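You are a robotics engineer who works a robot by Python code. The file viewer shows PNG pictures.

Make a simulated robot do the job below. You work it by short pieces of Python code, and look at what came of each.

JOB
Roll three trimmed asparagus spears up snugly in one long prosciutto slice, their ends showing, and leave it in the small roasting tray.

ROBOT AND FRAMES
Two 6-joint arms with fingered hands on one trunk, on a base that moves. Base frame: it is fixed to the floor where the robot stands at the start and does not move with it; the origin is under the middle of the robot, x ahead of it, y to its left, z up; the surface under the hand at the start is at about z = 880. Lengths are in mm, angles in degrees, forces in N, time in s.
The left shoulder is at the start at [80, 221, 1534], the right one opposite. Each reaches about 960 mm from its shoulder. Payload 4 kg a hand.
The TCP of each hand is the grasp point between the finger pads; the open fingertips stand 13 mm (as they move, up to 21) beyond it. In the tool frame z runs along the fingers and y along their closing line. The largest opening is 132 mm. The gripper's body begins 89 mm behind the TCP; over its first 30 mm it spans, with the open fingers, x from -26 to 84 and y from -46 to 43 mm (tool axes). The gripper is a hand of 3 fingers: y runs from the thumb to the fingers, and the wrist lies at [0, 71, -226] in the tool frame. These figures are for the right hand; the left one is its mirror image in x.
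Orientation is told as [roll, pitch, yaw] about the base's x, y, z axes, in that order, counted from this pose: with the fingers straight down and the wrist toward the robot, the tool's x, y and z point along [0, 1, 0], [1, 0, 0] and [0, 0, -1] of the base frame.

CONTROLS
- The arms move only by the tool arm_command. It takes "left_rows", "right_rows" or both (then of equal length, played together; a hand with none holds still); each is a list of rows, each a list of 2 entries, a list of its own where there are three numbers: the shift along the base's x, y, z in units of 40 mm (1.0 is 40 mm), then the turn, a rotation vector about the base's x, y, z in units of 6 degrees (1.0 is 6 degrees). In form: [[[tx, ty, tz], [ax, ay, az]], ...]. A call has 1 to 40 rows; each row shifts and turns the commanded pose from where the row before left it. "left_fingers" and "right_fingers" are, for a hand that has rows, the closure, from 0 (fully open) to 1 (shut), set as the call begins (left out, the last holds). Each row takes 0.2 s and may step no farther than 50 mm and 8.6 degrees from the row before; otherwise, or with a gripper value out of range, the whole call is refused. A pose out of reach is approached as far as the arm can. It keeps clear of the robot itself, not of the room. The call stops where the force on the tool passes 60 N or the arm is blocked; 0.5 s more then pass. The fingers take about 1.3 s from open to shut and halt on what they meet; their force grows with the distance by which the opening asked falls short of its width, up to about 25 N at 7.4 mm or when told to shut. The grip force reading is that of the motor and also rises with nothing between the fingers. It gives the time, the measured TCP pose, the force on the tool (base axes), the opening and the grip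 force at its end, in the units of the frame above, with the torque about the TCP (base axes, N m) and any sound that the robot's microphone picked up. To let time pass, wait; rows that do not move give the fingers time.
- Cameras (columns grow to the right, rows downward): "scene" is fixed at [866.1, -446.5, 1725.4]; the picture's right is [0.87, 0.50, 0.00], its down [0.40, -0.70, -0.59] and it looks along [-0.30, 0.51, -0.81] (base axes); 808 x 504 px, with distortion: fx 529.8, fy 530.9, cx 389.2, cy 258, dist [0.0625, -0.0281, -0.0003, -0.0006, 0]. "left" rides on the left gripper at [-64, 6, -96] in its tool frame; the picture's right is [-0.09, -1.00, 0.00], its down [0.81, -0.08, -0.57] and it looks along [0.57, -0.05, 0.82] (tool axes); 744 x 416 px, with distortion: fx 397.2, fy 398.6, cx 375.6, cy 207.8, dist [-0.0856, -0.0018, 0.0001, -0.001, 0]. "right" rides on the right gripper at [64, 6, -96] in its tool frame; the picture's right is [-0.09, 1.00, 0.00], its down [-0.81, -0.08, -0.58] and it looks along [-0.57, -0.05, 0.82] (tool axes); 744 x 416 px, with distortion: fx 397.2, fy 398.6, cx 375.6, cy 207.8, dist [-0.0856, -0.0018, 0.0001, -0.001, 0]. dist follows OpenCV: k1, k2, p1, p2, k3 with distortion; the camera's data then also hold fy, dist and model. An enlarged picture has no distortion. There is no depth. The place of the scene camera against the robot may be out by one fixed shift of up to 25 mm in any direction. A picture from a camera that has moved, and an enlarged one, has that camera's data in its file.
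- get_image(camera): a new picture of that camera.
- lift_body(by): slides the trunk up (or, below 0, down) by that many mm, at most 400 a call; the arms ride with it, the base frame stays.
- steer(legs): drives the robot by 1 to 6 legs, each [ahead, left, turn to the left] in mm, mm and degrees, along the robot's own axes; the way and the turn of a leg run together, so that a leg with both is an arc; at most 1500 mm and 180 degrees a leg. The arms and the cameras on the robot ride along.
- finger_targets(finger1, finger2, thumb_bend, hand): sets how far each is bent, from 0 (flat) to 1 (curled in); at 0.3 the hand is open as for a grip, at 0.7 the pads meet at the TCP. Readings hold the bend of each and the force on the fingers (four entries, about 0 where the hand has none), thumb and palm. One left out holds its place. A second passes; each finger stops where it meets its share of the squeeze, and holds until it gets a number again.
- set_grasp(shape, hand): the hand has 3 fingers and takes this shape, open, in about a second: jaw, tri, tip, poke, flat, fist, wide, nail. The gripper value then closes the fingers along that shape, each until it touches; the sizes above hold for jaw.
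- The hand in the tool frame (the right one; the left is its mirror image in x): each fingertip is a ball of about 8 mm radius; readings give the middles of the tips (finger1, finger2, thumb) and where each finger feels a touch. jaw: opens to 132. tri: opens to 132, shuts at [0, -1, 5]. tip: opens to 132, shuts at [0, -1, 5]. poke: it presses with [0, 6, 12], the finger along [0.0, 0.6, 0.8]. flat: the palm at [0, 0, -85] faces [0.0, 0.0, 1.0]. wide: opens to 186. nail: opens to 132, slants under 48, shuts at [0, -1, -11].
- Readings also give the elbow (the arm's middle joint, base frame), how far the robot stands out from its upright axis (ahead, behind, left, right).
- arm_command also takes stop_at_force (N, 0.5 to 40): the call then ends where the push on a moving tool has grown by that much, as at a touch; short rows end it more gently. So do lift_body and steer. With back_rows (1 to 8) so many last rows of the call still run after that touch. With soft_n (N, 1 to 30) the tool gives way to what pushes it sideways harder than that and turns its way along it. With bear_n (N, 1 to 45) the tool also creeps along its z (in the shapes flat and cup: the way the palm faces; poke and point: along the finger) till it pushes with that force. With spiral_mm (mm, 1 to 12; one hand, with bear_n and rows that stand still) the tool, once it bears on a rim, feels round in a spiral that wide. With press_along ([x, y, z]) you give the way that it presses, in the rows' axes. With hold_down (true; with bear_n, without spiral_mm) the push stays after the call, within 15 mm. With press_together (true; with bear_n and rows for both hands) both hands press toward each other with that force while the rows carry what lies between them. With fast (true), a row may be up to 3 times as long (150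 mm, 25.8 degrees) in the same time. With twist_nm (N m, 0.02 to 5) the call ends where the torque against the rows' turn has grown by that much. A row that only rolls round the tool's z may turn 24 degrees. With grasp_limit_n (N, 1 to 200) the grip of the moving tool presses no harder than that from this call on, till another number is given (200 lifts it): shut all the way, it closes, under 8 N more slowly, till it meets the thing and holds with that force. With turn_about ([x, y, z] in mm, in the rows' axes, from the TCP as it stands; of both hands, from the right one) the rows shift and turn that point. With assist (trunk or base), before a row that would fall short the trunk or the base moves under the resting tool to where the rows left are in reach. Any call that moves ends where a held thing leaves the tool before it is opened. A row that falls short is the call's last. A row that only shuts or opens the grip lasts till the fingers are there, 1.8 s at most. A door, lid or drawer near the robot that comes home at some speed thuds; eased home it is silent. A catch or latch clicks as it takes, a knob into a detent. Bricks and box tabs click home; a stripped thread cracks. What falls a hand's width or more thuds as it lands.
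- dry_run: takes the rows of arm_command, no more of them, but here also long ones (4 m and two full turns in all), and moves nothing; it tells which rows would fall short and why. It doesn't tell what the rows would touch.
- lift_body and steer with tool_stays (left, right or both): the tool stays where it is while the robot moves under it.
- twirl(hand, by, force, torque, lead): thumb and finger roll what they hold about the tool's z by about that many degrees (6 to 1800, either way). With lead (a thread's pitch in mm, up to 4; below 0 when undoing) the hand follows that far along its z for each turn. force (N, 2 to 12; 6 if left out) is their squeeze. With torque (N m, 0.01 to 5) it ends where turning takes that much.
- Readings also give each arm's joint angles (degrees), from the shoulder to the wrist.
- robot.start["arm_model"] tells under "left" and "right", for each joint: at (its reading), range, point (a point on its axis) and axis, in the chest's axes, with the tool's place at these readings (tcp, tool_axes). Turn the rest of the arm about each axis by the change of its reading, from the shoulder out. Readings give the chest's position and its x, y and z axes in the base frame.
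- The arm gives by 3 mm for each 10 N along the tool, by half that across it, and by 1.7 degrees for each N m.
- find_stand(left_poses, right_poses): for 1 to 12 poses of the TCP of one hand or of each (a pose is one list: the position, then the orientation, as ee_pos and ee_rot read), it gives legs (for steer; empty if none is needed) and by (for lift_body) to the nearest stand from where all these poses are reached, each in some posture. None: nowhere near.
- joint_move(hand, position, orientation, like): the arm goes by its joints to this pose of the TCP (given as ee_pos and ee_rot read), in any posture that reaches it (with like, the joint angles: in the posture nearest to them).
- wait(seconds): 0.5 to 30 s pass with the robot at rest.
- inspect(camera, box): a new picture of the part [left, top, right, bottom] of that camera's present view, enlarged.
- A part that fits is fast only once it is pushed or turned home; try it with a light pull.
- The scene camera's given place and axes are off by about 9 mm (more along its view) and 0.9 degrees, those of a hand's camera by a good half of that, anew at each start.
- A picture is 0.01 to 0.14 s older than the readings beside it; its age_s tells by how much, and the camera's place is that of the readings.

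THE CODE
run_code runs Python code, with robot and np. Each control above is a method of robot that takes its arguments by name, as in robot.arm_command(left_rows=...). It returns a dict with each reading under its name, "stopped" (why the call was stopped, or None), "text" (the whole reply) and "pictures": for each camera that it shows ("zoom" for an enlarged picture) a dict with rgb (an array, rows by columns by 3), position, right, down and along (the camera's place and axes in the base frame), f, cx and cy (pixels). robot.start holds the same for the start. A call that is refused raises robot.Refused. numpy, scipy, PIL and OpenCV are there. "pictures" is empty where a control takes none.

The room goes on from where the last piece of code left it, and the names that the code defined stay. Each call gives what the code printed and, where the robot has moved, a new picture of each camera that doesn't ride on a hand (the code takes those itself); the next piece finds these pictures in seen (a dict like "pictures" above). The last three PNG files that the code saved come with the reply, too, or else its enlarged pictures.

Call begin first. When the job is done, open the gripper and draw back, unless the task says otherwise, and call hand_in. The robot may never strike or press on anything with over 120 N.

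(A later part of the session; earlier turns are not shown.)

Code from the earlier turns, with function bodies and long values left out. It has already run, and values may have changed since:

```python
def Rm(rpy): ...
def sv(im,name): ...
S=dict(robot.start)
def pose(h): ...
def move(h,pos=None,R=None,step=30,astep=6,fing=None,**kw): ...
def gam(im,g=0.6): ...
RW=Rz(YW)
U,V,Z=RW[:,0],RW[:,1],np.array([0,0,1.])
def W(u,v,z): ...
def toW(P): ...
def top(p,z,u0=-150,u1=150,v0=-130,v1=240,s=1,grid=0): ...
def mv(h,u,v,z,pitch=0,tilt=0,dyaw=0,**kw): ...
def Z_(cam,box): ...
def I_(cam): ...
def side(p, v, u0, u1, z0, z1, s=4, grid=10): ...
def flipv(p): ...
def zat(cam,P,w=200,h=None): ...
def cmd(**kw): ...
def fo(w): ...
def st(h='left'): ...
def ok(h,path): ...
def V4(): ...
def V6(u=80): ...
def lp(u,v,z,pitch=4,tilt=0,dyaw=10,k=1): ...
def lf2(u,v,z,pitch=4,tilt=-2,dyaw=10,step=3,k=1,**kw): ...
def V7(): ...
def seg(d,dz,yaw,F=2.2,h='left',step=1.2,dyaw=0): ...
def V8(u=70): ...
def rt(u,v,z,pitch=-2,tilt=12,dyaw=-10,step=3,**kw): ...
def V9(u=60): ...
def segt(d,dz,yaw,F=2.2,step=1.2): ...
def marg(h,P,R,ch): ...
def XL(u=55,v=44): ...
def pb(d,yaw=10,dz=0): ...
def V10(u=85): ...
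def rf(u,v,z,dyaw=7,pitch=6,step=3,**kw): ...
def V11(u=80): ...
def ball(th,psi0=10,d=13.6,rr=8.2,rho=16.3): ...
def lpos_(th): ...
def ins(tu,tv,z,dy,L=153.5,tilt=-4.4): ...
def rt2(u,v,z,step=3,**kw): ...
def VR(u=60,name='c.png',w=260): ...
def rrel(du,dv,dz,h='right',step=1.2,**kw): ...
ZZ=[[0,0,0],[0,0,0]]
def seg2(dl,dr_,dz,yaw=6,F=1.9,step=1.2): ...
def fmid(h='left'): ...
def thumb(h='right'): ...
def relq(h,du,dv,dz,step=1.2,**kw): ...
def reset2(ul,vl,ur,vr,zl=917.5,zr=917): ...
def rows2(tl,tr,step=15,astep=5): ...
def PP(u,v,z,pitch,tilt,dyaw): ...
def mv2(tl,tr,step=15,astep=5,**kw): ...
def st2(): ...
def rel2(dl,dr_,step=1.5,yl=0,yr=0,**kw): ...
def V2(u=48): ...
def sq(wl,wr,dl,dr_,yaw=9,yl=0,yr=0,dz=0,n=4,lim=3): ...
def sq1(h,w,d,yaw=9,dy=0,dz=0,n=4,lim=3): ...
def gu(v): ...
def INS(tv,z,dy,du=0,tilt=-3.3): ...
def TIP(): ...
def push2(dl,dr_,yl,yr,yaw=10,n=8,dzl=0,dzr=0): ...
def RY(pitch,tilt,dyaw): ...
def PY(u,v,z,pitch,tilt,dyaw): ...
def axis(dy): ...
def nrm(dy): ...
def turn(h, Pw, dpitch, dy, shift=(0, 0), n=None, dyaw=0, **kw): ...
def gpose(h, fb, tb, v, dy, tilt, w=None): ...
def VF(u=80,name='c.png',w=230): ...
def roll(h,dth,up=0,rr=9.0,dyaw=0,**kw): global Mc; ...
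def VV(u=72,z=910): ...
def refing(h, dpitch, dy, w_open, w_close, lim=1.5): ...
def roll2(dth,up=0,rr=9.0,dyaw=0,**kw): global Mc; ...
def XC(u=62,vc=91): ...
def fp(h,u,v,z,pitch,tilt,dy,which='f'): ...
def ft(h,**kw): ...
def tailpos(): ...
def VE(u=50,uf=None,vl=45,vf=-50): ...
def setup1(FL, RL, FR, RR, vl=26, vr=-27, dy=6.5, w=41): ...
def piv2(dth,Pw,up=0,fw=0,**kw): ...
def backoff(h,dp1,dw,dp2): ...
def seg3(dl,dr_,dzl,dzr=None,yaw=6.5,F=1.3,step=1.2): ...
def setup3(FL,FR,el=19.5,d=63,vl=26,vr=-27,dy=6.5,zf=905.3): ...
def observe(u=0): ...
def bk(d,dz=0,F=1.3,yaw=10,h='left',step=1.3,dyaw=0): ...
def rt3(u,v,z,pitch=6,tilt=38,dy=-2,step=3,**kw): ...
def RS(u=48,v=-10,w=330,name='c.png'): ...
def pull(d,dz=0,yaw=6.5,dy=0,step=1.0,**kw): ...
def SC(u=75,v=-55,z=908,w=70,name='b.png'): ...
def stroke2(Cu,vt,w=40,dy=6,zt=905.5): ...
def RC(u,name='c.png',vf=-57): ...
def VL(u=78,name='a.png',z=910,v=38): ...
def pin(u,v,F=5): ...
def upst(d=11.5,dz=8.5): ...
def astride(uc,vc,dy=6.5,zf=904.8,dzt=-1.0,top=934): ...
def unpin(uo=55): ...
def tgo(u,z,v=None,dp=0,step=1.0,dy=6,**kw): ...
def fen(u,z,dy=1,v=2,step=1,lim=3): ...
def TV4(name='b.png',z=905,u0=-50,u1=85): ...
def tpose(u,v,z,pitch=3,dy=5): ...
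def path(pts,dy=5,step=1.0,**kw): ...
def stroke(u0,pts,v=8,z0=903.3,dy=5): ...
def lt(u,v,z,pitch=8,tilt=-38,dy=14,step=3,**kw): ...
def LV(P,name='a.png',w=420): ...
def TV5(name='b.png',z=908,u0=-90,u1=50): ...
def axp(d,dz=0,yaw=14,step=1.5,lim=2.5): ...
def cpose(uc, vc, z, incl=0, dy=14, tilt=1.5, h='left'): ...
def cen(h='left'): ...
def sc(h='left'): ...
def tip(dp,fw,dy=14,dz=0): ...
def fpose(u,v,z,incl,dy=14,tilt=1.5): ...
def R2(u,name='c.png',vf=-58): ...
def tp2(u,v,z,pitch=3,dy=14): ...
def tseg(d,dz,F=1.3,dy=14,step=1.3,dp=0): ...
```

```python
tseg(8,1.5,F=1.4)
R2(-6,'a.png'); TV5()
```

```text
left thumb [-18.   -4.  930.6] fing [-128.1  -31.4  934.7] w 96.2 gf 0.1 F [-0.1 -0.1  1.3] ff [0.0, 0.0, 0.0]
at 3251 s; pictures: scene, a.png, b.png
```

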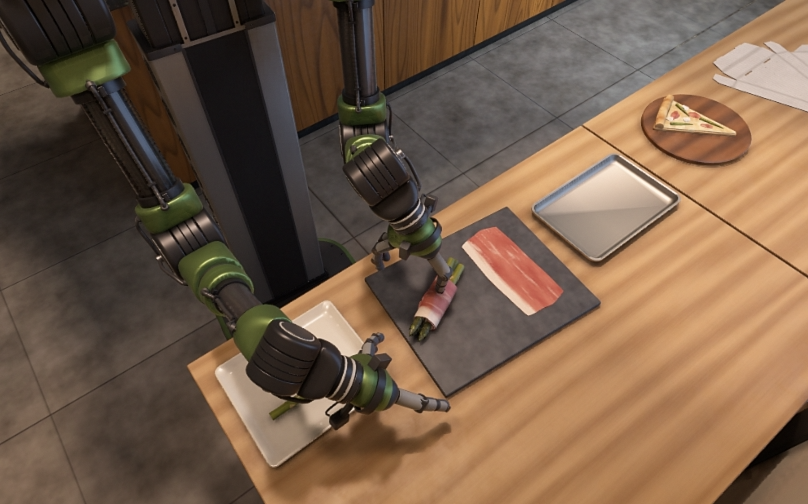

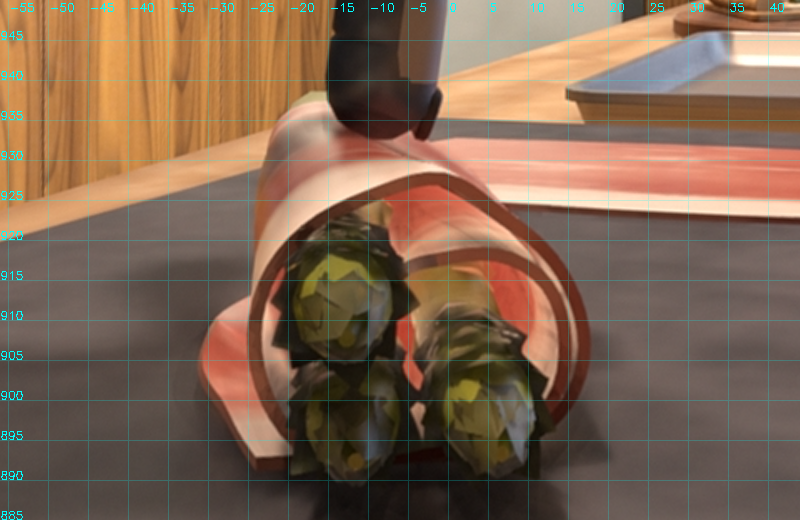

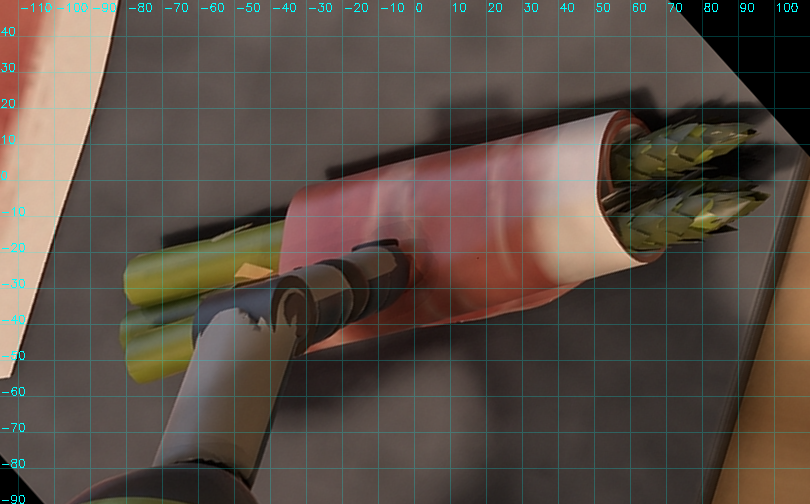

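```python
tseg(9,1.0,F=2.5,dp=6)
R2(-10,'a.png'); TV5()
```

```text
left thumb [-29.1  -7.1 928.2] fing [-136.3  -34.   944.7] w 97.6 gf 0.1 F [-0.1 -0.9  1.6] ff [0.0, 0.1, 0.1]
at 3257 s; pictures: scene, a.png, b.png
```

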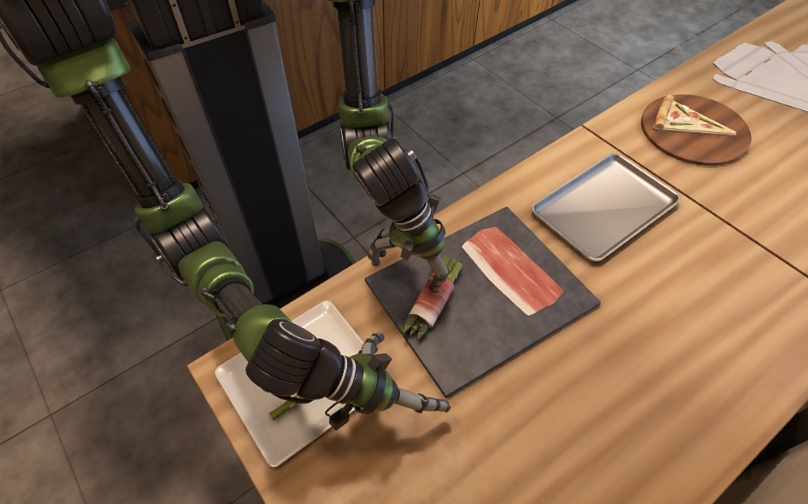

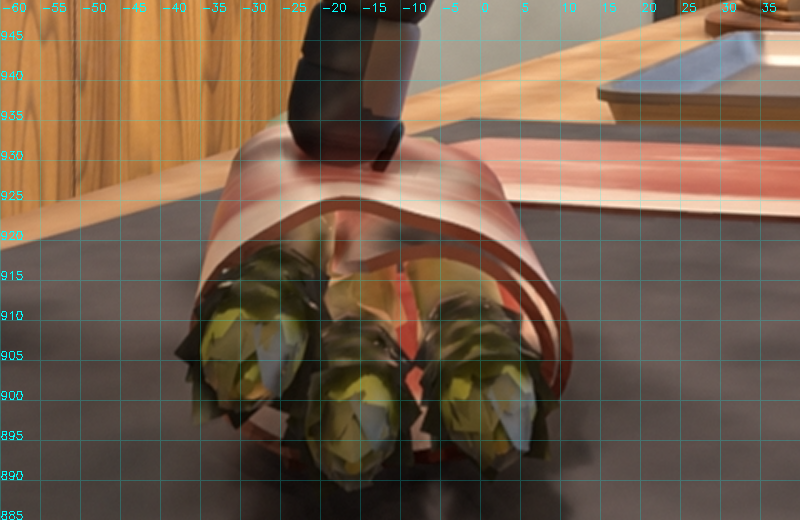

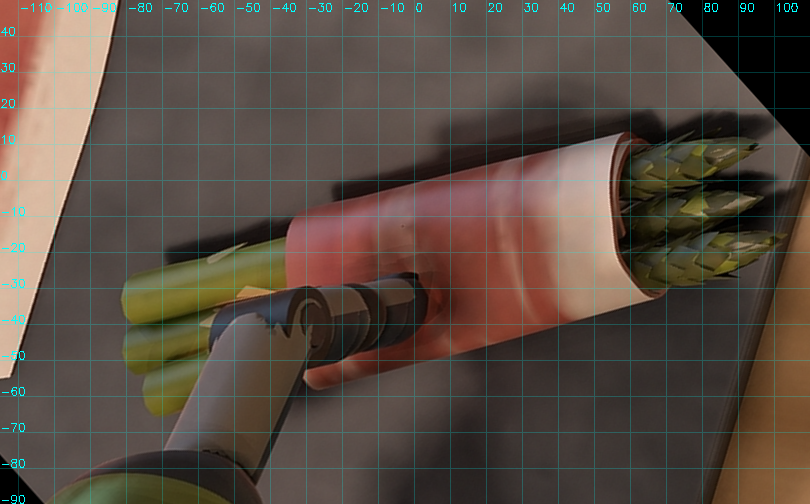

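```python
from scipy.spatial import cKDTree
def cloud(h,P,R,tips):
    s=1 if h=='right' else -1; pts=[]
    for x in np.linspace(-26,84,8):
        for y in np.linspace(-46,43,7):
            for z in (-89,-104,-119): pts.append([s*x,y,z])
    for t in np.linspace(0,1,8):
        c=np.array([0,0,-135])*(1-t)+np.array([0,71,-226])*t
        for a in np.linspace(0,2*np.pi,16,endpoint=False): pts.append(c+48*np.array([np.cos(a),np.sin(a),0]))
    for T in tips:
        T=np.array(T); sg=np.sign(T[1]); kn=np.array([T[0],sg*(abs(T[1])*0.45+36),-40]); bs=np.array([T[0],sg*35,-89])
        for a,b in((T,kn),(kn,bs)):
            for t in np.linspace(0,1,6):
                for d in([11,0,0],[-11,0,0],[0,11,0],[0,-11,0]): pts.append(a*(1-t)+b*t+d)
    return np.array(pts)@R.T+P
tr=[[12,43,10],[-12,43,10],[0,-44,9]]
PL,RL_=pose('left'); CL=cloud('left',PL,RL_,S['left_fingertips'])
for v,ti in((-12,35),(-12,40),(-20,35),(-20,40)):
    R=RY(8,ti,8); P=W(11,v,903)-R@np.array(tr[2]); CR=cloud('right',P,R,tr)
    d,i=cKDTree(CL).query(CR); k=d.argmin()
    print(v,ti,'min',d.min().round(1),toW(CR[k]).round(0),'zmin',np.sort(CR[:168,2])[0].round(0),[toW(P+R@np.array(t)).round(0).tolist() for t in tr], ok('right',[(P+Z*60-V*60,R),(P,R),(P+Z*18-U*25,R)]))
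```

```text
-12 35 min 16.5 [ -31.  -72. 1066.] zmin 935.0 [[-74.0, -33.0, 907.0], [-75.0, -14.0, 921.0], [11.0, -12.0, 903.0]] (6, 'every row is in reach')
-12 40 min 26.3 [-64. -13. 920.] zmin 924.0 [[-74.0, -33.0, 907.0], [-75.0, -14.0, 922.0], [11.0, -12.0, 903.0]] (6, 'every row is in reach')
-20 35 min 24.1 [ -31.  -80. 1066.] zmin 935.0 [[-74.0, -41.0, 907.0], [-75.0, -22.0, 921.0], [11.0, -20.0, 903.0]] (6, 'every row is in reach')
-20 40 min 28.3 [-64. -21. 920.] zmin 924.0 [[-74.0, -41.0, 907.0], [-75.0, -22.0, 922.0], [11.0, -20.0, 903.0]] (6, 'every row is in reach')
at 3257 s; pictures: scene
```

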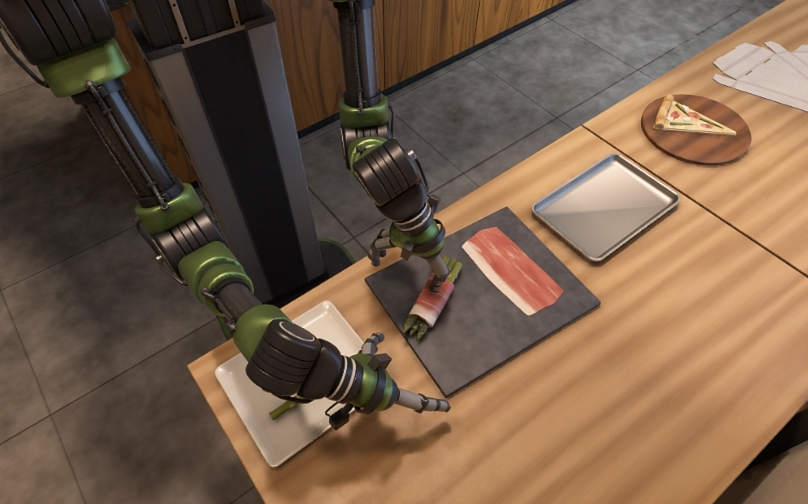

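```python
mv('right',10,-162,962,2,40,2,fing=fo(70),grasp_limit_n=8); cmd(right_rows=[ZZ]*3)
def rt(u,v,z,pitch=8,tilt=40,dy=8,step=3,**kw): return move('right',*fp('right',u,v,z,pitch,tilt,dy,which='t'),step=step,astep=4,**kw)
rt(24,-80,952,step=10); rt(22,-16,940,step=6,stop_at_force=2.5); rt(19,-11,912,step=3,stop_at_force=2.5); st2()
def R3(u,name='c.png',vf=-60):
    pr=I_('right'); sv(side(pr,vf,u-50,u+50,885,950,s=8,grid=5),name)
R3(-15); TV5()
```

```text
left f [-139.2, -21.6, 944.2] [-134.1, -46.3, 943.5] t [-28.4, -7.1, 927.8] w 94.6 F [-1.  -0.3 -0.4] ff [0.0, 0.0, 0.0]
right f [-68.8, -32.1, 914.0] [-67.9, -13.5, 929.8] t [18.1, -11.6, 910.8] w 70.9 F [ 0.1 -0.3  0.8] ff [0.0, 0.0, 0.0]
at 3266 s; pictures: scene, c.png, b.png
```

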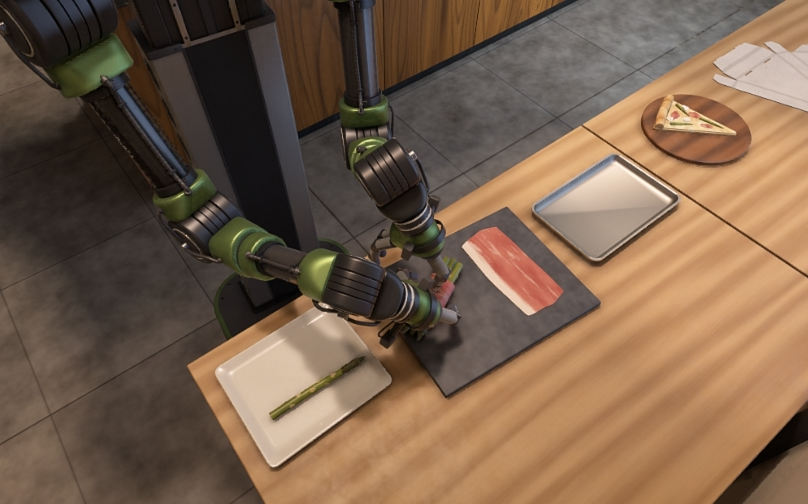

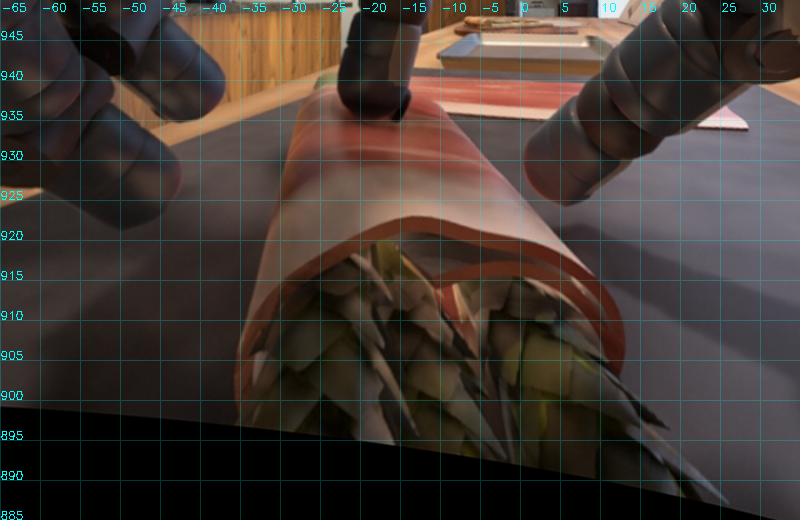

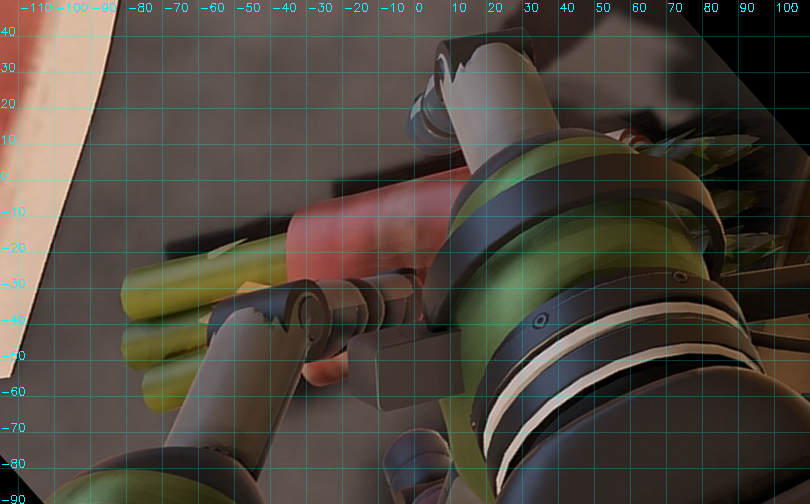

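```python
rt(16,-10,903.6,step=1.5,stop_at_force=2); rt(11,-10.5,903.6,step=1,stop_at_force=2); st2()
path([(-4,2.5),(-5,0.8),(-4,-0.3),(-3,-1.0)],dy=14)
R3(-15); TV5()
def LV2(name='a.png'):
    pl=I_('left'); sv(gam(flipv(pl),0.8),name)
LV2()
```

```text
left f [-139.2, -21.6, 944.2] [-134.1, -46.3, 943.5] t [-28.4, -7.1, 927.8] w 94.6 F [ 0.7 -0.1  0.5] ff [0.0, 0.1, 0.0]
right f [-76.1, -29.6, 907.7] [-74.9, -11.1, 923.6] t [10.9, -9.5, 903.6] w 71.0 F [ 1.3  0.1 -0.1] ff [0.1, 0.1, 0.8]
left thumb [-42.1  -9.7 930.4] fing [-150.3  -36.7  946.4] w 94.6 gf 0.1 F [ 0.3 -1.   0.1] ff [0.1, 0.1, 0.1]
at 3274 s; pictures: scene, c.png, b.png, a.png
```

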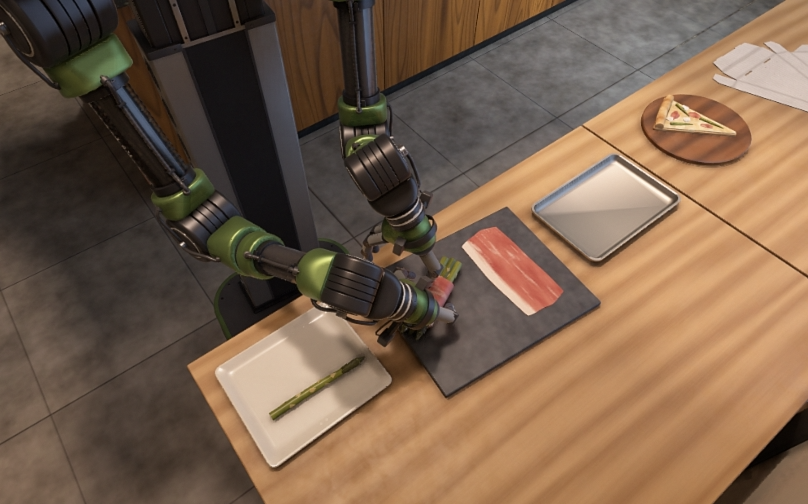

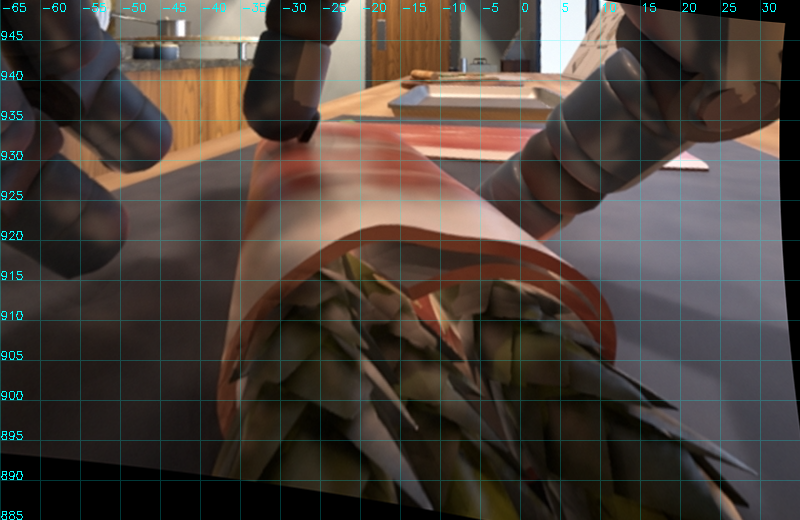

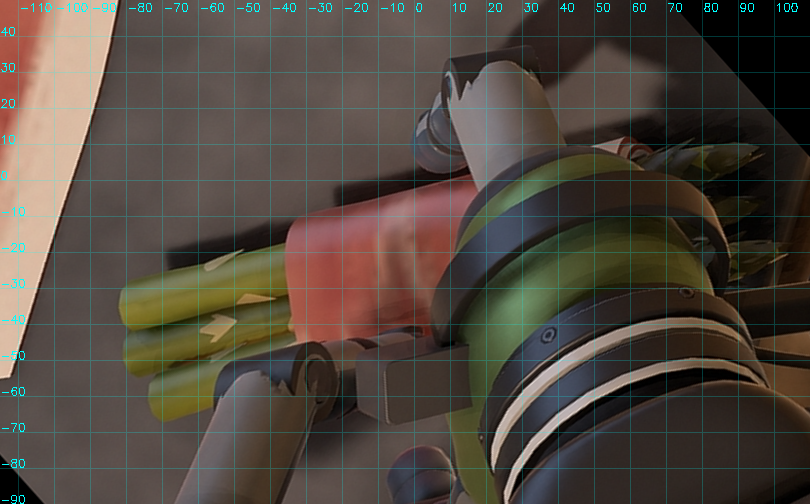

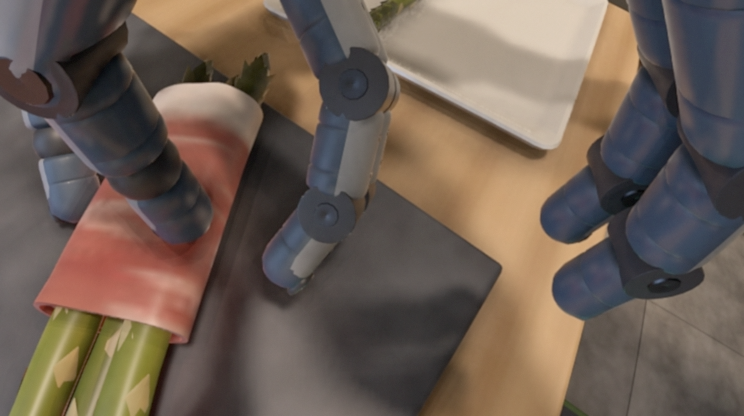

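```python
def both(dl,dr,step=1.2,dy=14,**kw):
    a=nrm(dy)*dl[0]+Z*dl[1]; b=nrm(dy)*dr[0]+Z*dr[1]
    n=max(2,int(np.ceil(max(np.linalg.norm(a),np.linalg.norm(b))/step)))
    cmd(left_rows=[[list(a/n/40),[0,0,0]]]*n,right_rows=[[list(b/n/40),[0,0,0]]]*n,**kw)
    for h in('left','right'): print(h,thumb(h).round(1),'F',(np.array(S[h+'_ft_force'])@RW).round(1))
both((-3,-3),(-3,0.7),step=0.8)
R3(-18,'a.png')
both((-2.5,-1),(-3,4.5),step=1)
R3(-18); TV5()
```

```text
left [-48.2  -9.7 925.7] F [-0.5 -0.1  1.4]
right [  7.7  -9.  902.3] F [-0.4  0.2 -0.2]
left [-48.7 -11.  926.5] F [-0.9  0.2  0.1]
right [  5.2  -9.  907.8] F [0.  0.8 0.6]
at 3277 s; pictures: scene, a.png, c.png, b.png
```

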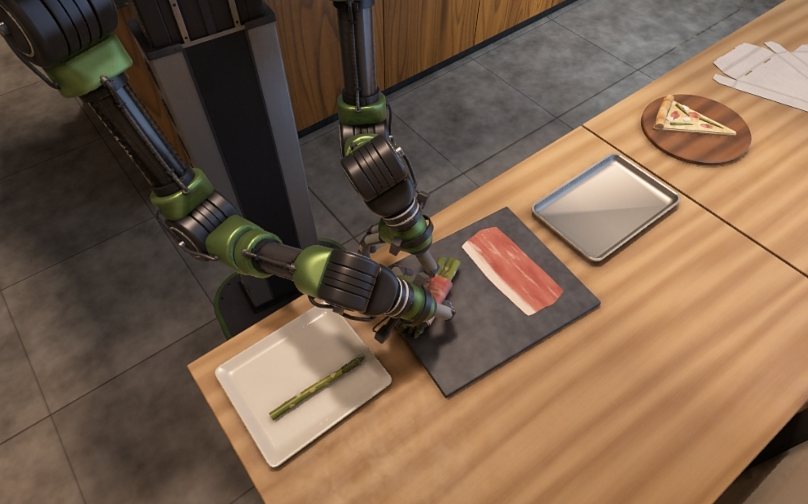

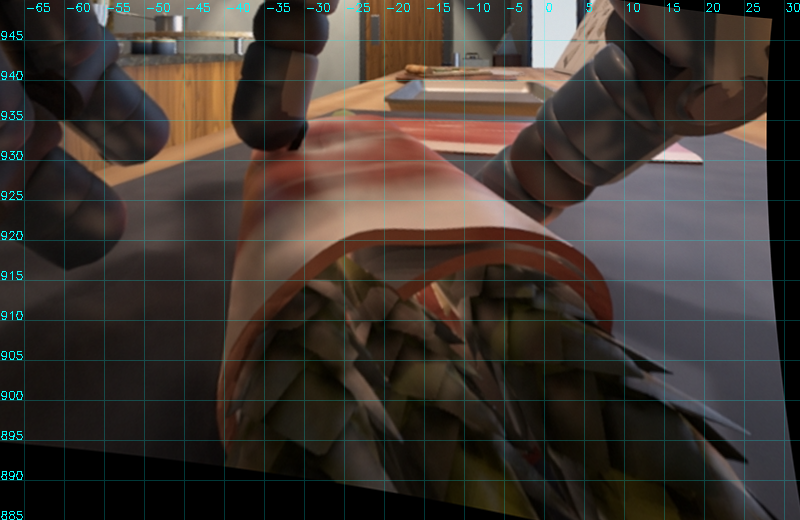

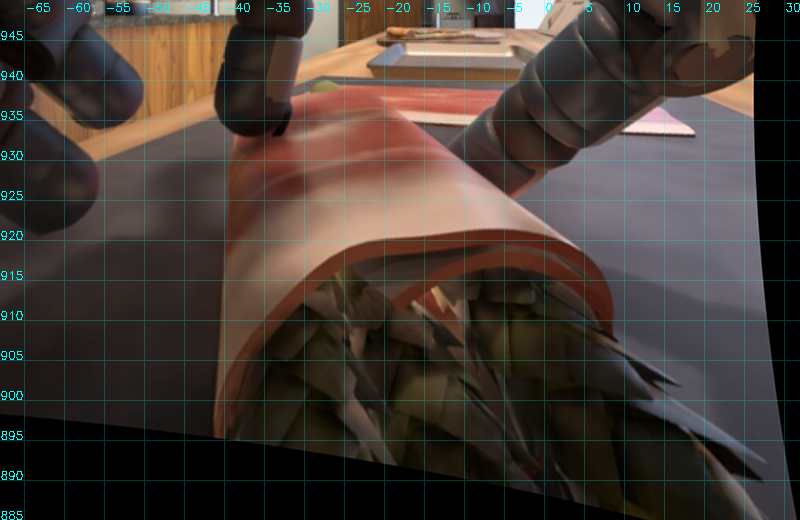

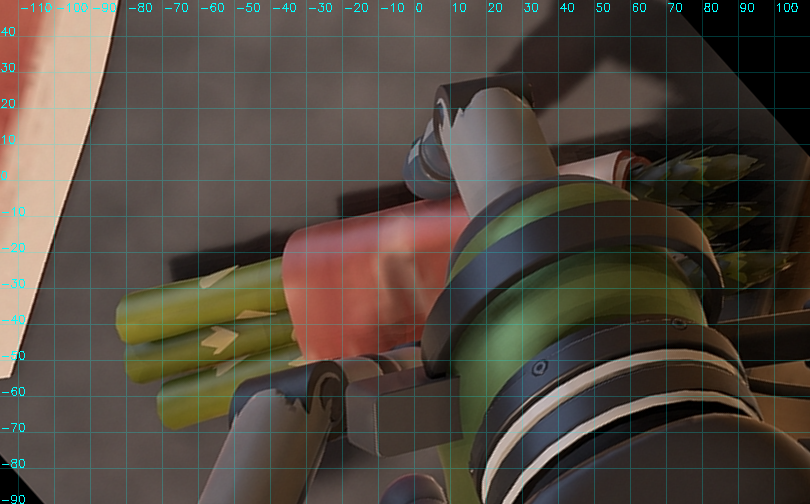

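```python
rt(6,-9,903.8,step=1.2,stop_at_force=2); rt(2,-9.5,903.8,step=1,stop_at_force=2)
print(thumb('right').round(1)); R3(-18,'a.png')
both((-1.5,-2),(-4,4),step=1)
R3(-20); TV5()
```

```text
[  1.8  -8.8 904.1]
left [-48.7 -10.9 922.8] F [-0.7 -0.5  1. ]
right [ -1.4 -10.6 908.1] F [0.7 0.  0.2]
at 3281 s; pictures: scene, a.png, c.png, b.png
```

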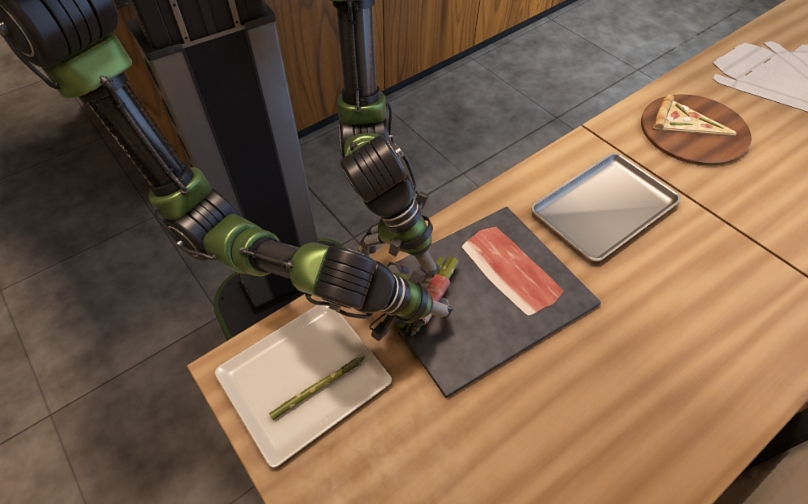

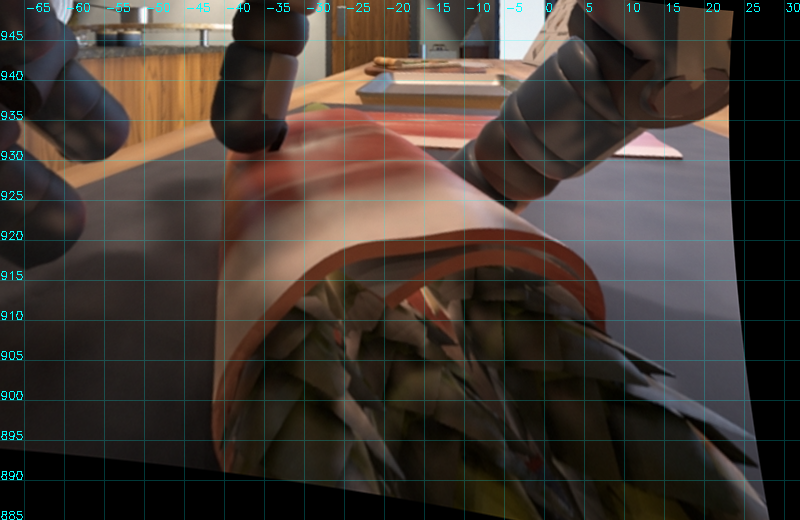

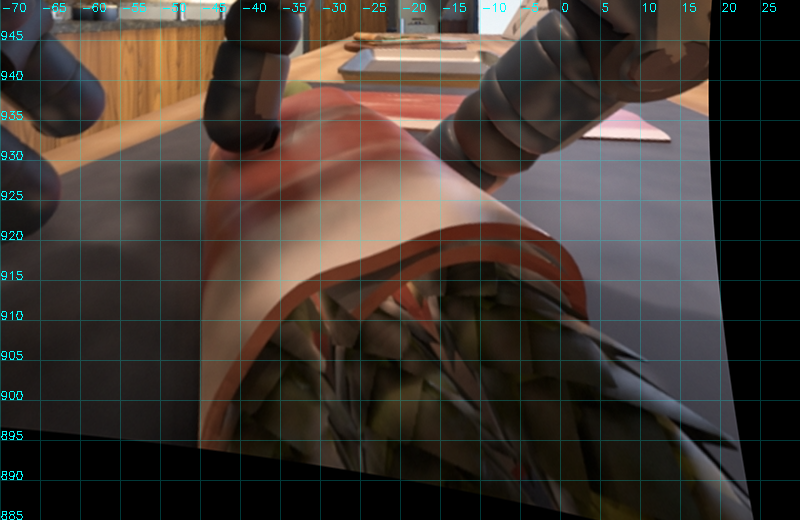

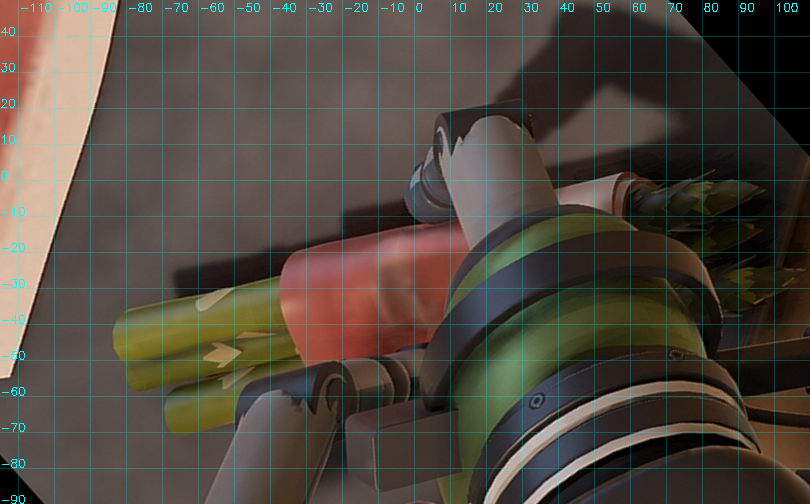

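```python
both((-3,-1.2),(-4.5,4),step=1)
R3(-22,'a.png')
both((-2,-1),(-5,4),step=1)
R3(-25); TV5()
```

```text
left [-52.  -10.9 921.8] F [-0.7 -0.2  0. ]
right [ -7.3 -11.6 912.8] F [ 0.6 -1.   0.4]
left [-54.4 -11.3 921.5] F [-0.5 -0.7  0.6]
right [ -8.8 -12.8 917.8] F [ 0.5 -0.5 -0.4]
at 3286 s; pictures: scene, a.png, c.png, b.png
```

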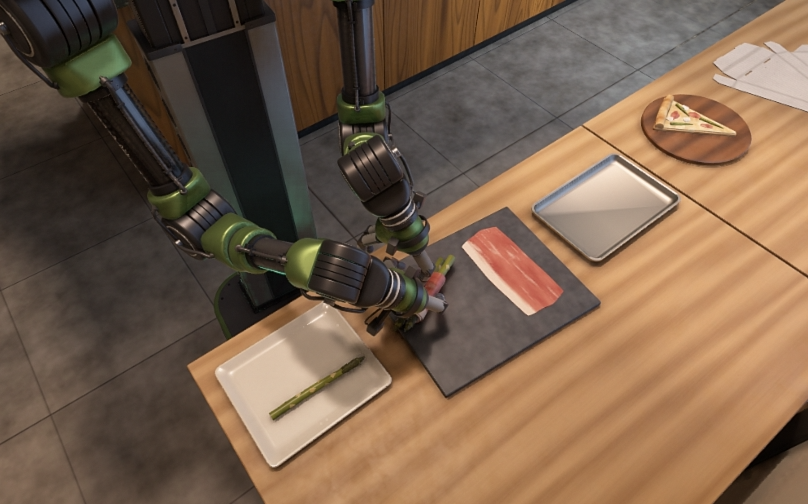

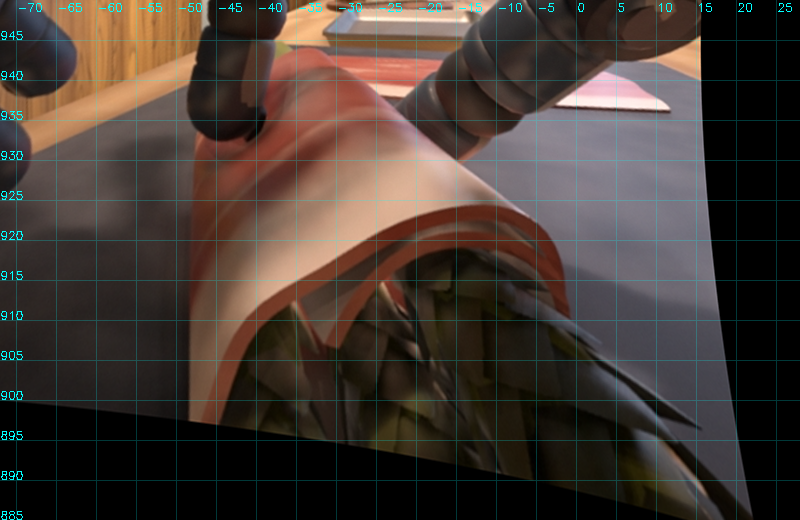

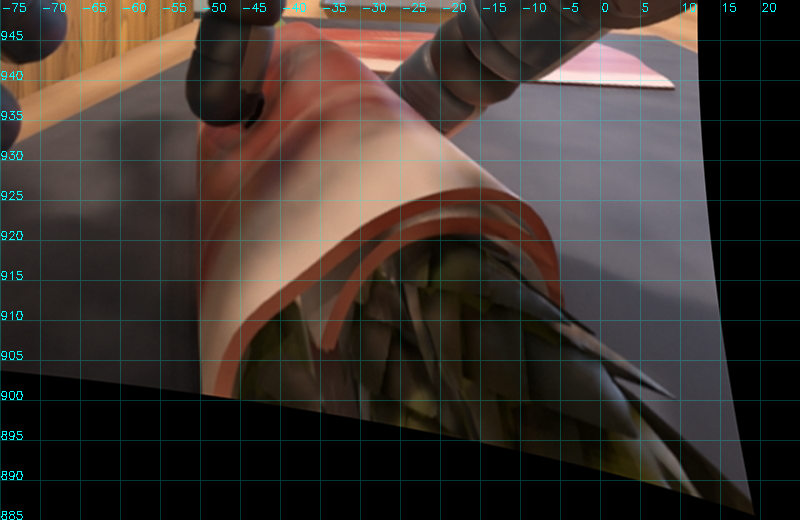

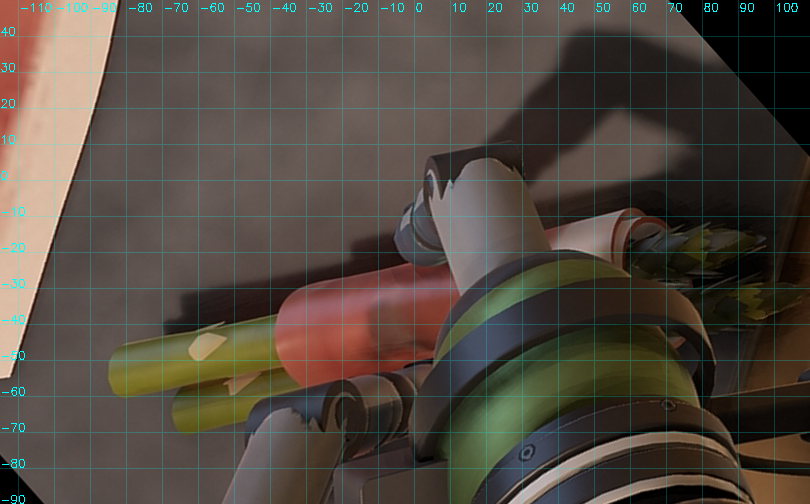

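```python
both((-4,-2),(-7,2),step=1)
R3(-30,'a.png')
both((-4,-3),(-7,0.5),step=1)
R3(-35); TV5(u0=-100,u1=40)
```

```text
left [-55.1 -13.6 920.6] F [-1.9  0.5  2. ]
right [-16.8 -13.6 921.3] F [ 0.4 -0.8  0.3]
left [-63.2 -14.3 920.4] F [-3.4  0.9  2.3]
right [-23.6 -14.  919.5] F [ 3.4 -1.3  0.7]
at 3290 s; pictures: scene, a.png, c.png, b.png
```

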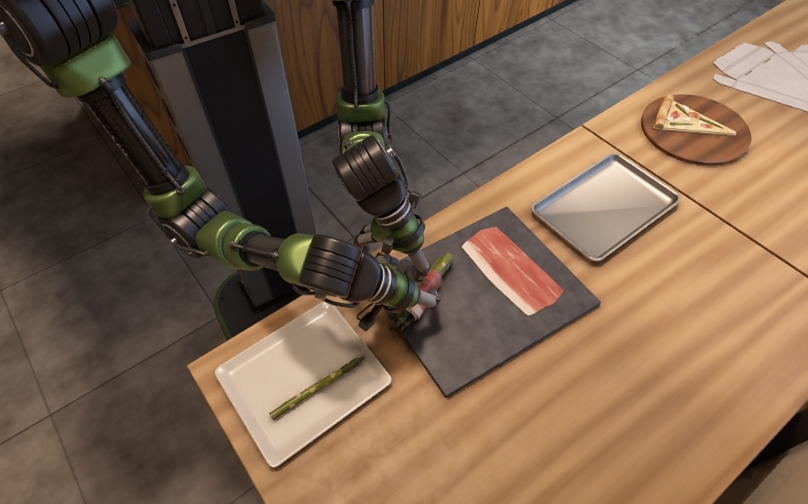

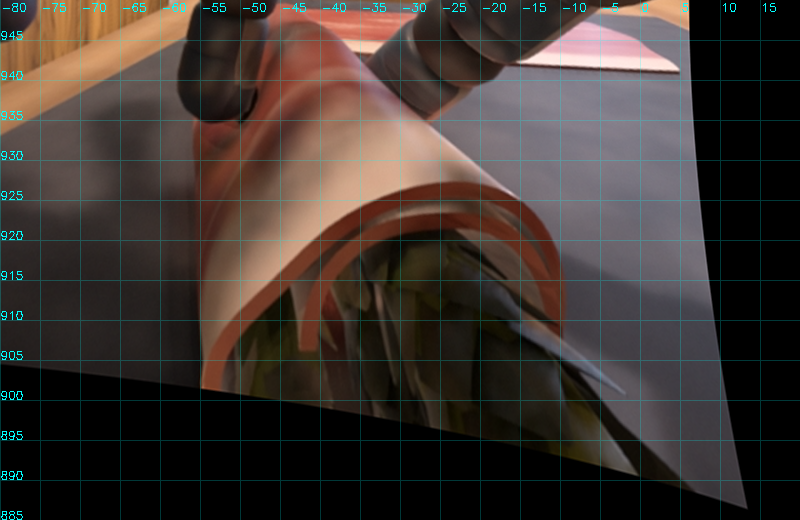

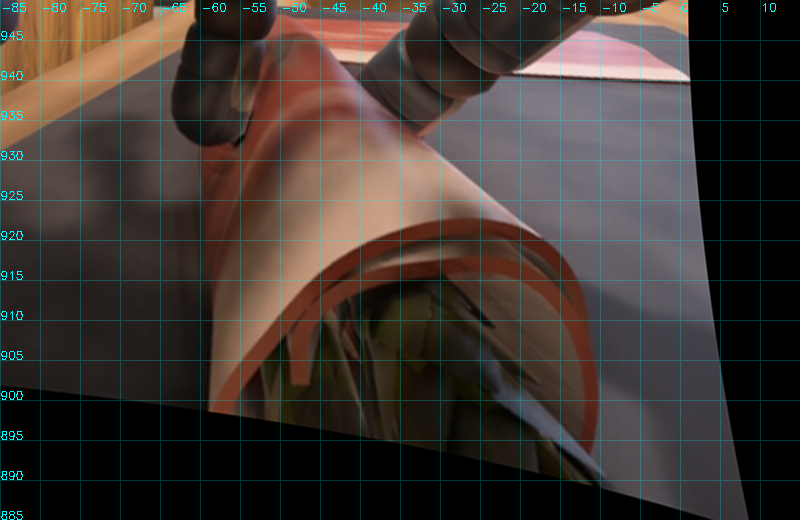

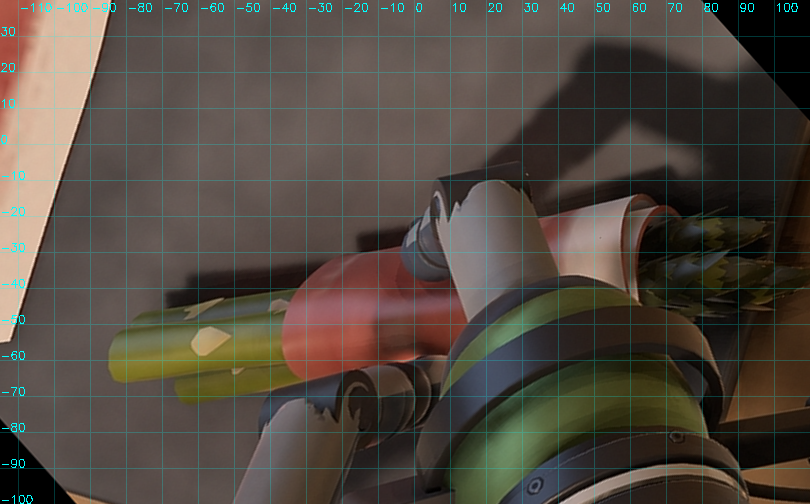

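```python
both((-4,1),(4,1),step=1)
both((-6,4),(6,4),step=2)
both((0,25),(0,25),step=5)
rt(-5,-85,955,step=10)
mv('right',-15,-162,965,2,40,2,fing=0); mv('right',-5,-165,938,-5,41,2)
mv('left',-45,60,978,0,-15,14,fing=0); mv('left',-65,165,978,0,-42,14); mv('left',-65,165,932,0,-42,14)
TV5('b.png',u0=-100,u1=40); R2(-32,vf=-66); VL(-52,'a.png')
```

```text
left [-62.6 -15.1 918.4] F [-1.8 -0.4  0. ]
right [-24.8 -14.4 920.1] F [ 1.9  0.  -0.4]
left [-70.1 -15.  921.8] F [ 0.3 -0.8 -0.6]
right [-16.1 -12.1 924. ] F [ 0.3 -0.   0.3]
left [-71.2 -15.9 945.9] F [ 0.3  0.4 -0.3]
right [-17.7 -11.9 947.7] F [ 0.1  0.  -0.3]
NOTE: ['right hand out of reach, approached as far as the arm can: row 2 (row 2: joint 6 at its end (1 is at the shoulder); short by 9.0 mm and 2.0 degrees)']
at 3304 s; pictures: scene, b.png, c.png, a.png
```

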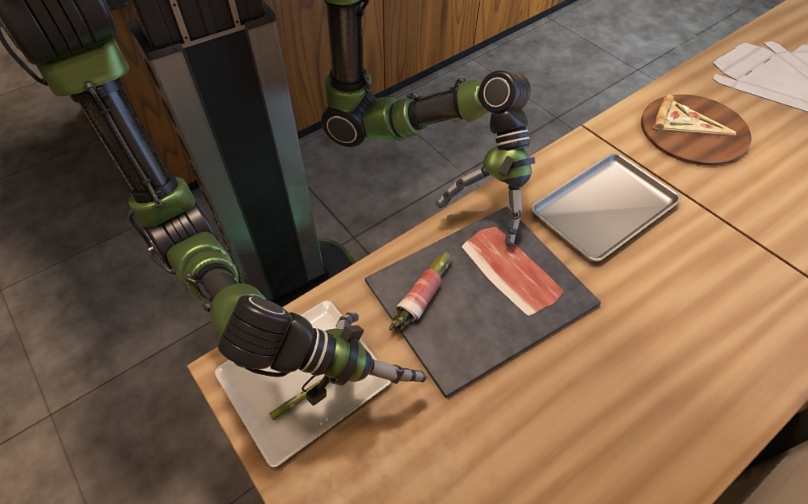

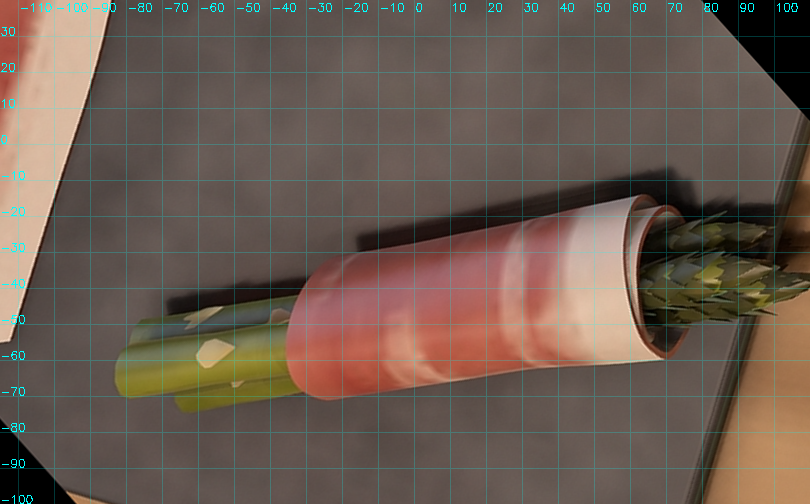

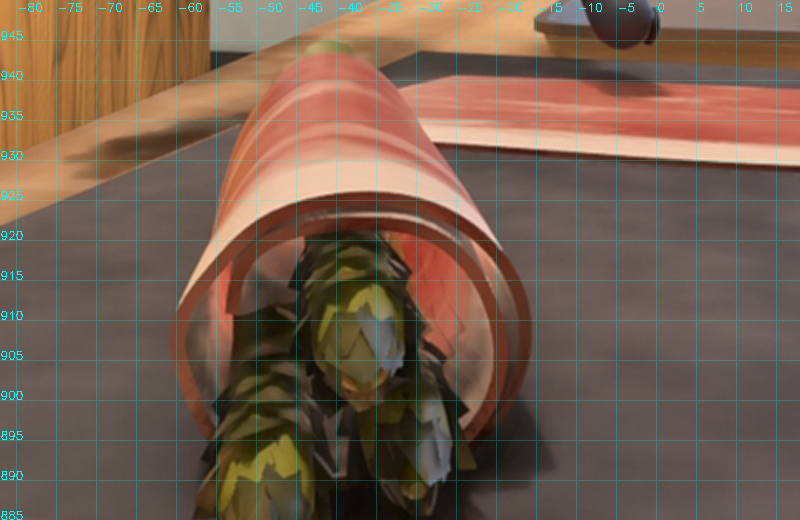

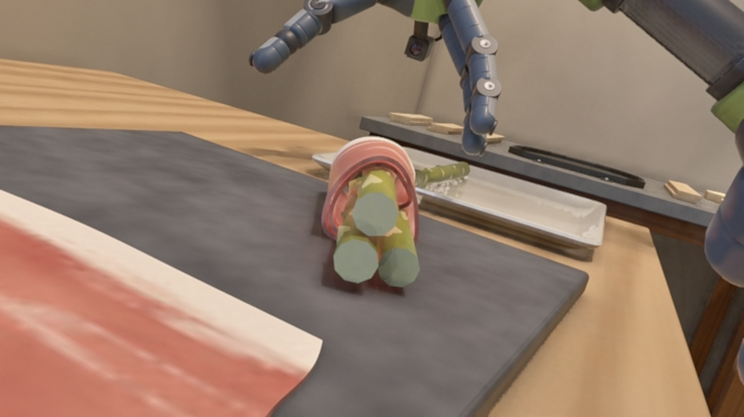

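```python
pl=zat('left',W(-52,30,910),200); sv(gam(side(pl,24,-92,-12,885,938,s=9,grid=5),0.8),'a.png')
ps=Z_('scene',[510,135,710,285]); sv(top(ps,905,-80,260,200,600,s=2,grid=20),'b.png')
sv(ps['rgb'],'c.png')
```

```text
at 3304 s; pictures: a.png, b.png, c.png
```

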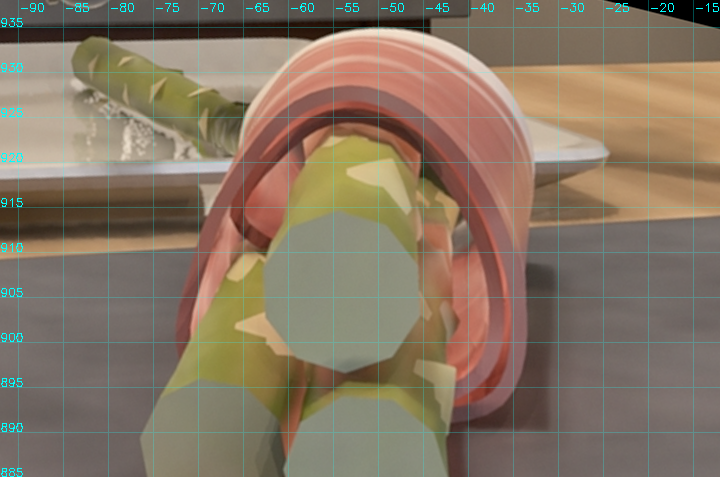

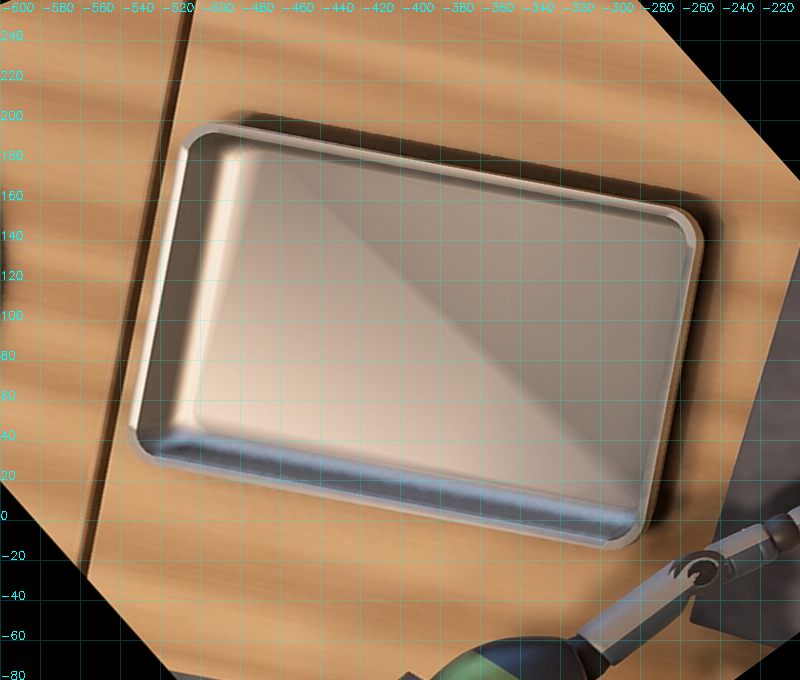

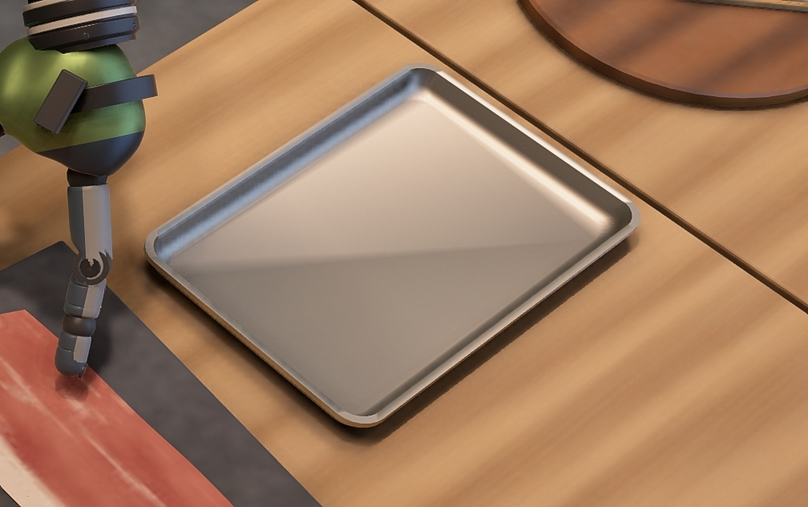

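```python
def eul(R):
    from scipy.optimize import least_squares
    best=None
    for y0 in(-150,-60,30,120,180):
        s=least_squares(lambda e:(Rm(e)-R).ravel(),[0,0,y0])
        if best is None or s.cost<best.cost: best=s
    return list(np.round(best.x,2))
pick=[cpose(-45,-8,905,-1,dy=10),cpose(-45,-8,975,-1,dy=10)]
for dy in(-10,0,10,20):
    place=[cpose(70,400,975,-1,dy=dy),cpose(95,402,896,-1,dy=dy)]
    print(dy,ok('left',[cpose(0,200,990,-1,dy=12)]+place))
    try:
        r=robot.find_stand(left_poses=[list(map(float,P))+eul(R) for P,R in pick+place]); print('   ',r['text'][:300])
    except Exception as e: print('   ',e)
print([l for l in robot.wait(seconds=0.5)['text'].split('\n') if l.startswith(('robot x','stands out','chest','trunk'))])
```

```text
-10 (13, 'left hand would fall short: row 7, 8, 9, 10, 11 (row 7: joint 6 at its end (1 is at the shoulder); short by 39.0 mm and 4.0 degrees; another posture of the arm reaches th')
    legs: []
by: 0.0
0 (13, 'left hand would fall short: row 7, 8, 9, 10, 11 (row 7: joint 6 at its end (1 is at the shoulder); short by 37.0 mm and 2.0 degrees; another posture of the arm reaches th')
    legs: []
by: 0.0
10 (13, 'left hand would fall short: row 7, 8, 9, 10, 11 (row 7: joint 6 at its end (1 is at the shoulder); short by 34.0 mm and 1.0 degrees; another posture of the arm reaches th')
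    legs: []
by: 0.0
20 (13, 'left hand would fall short: row 7, 8, 9, 10, 11 (row 7: joint 6 at its end (1 is at the shoulder); short by 29.0 mm and 1.0 degrees; no clear posture reaches the last pos')
    legs: [[0.0, -75.0, 0.0]]
by: 0.0
['trunk travel left (down, up): [-598.0, 242.0]', 'robot x, y, heading: [177.2, 130.9, -27.9]', 'stands out: [641.0, 290.0, 457.0, 298.0]', 'chest position: [181.2, 133.9, 1345.6]', 'chest axes: [[0.8834, -0.4685, -0.0018], [0.4685, 0.8834, -0.0004], [0.0018, -0.0005, 1.0]]']
at 3304 s; pictures: scene
```

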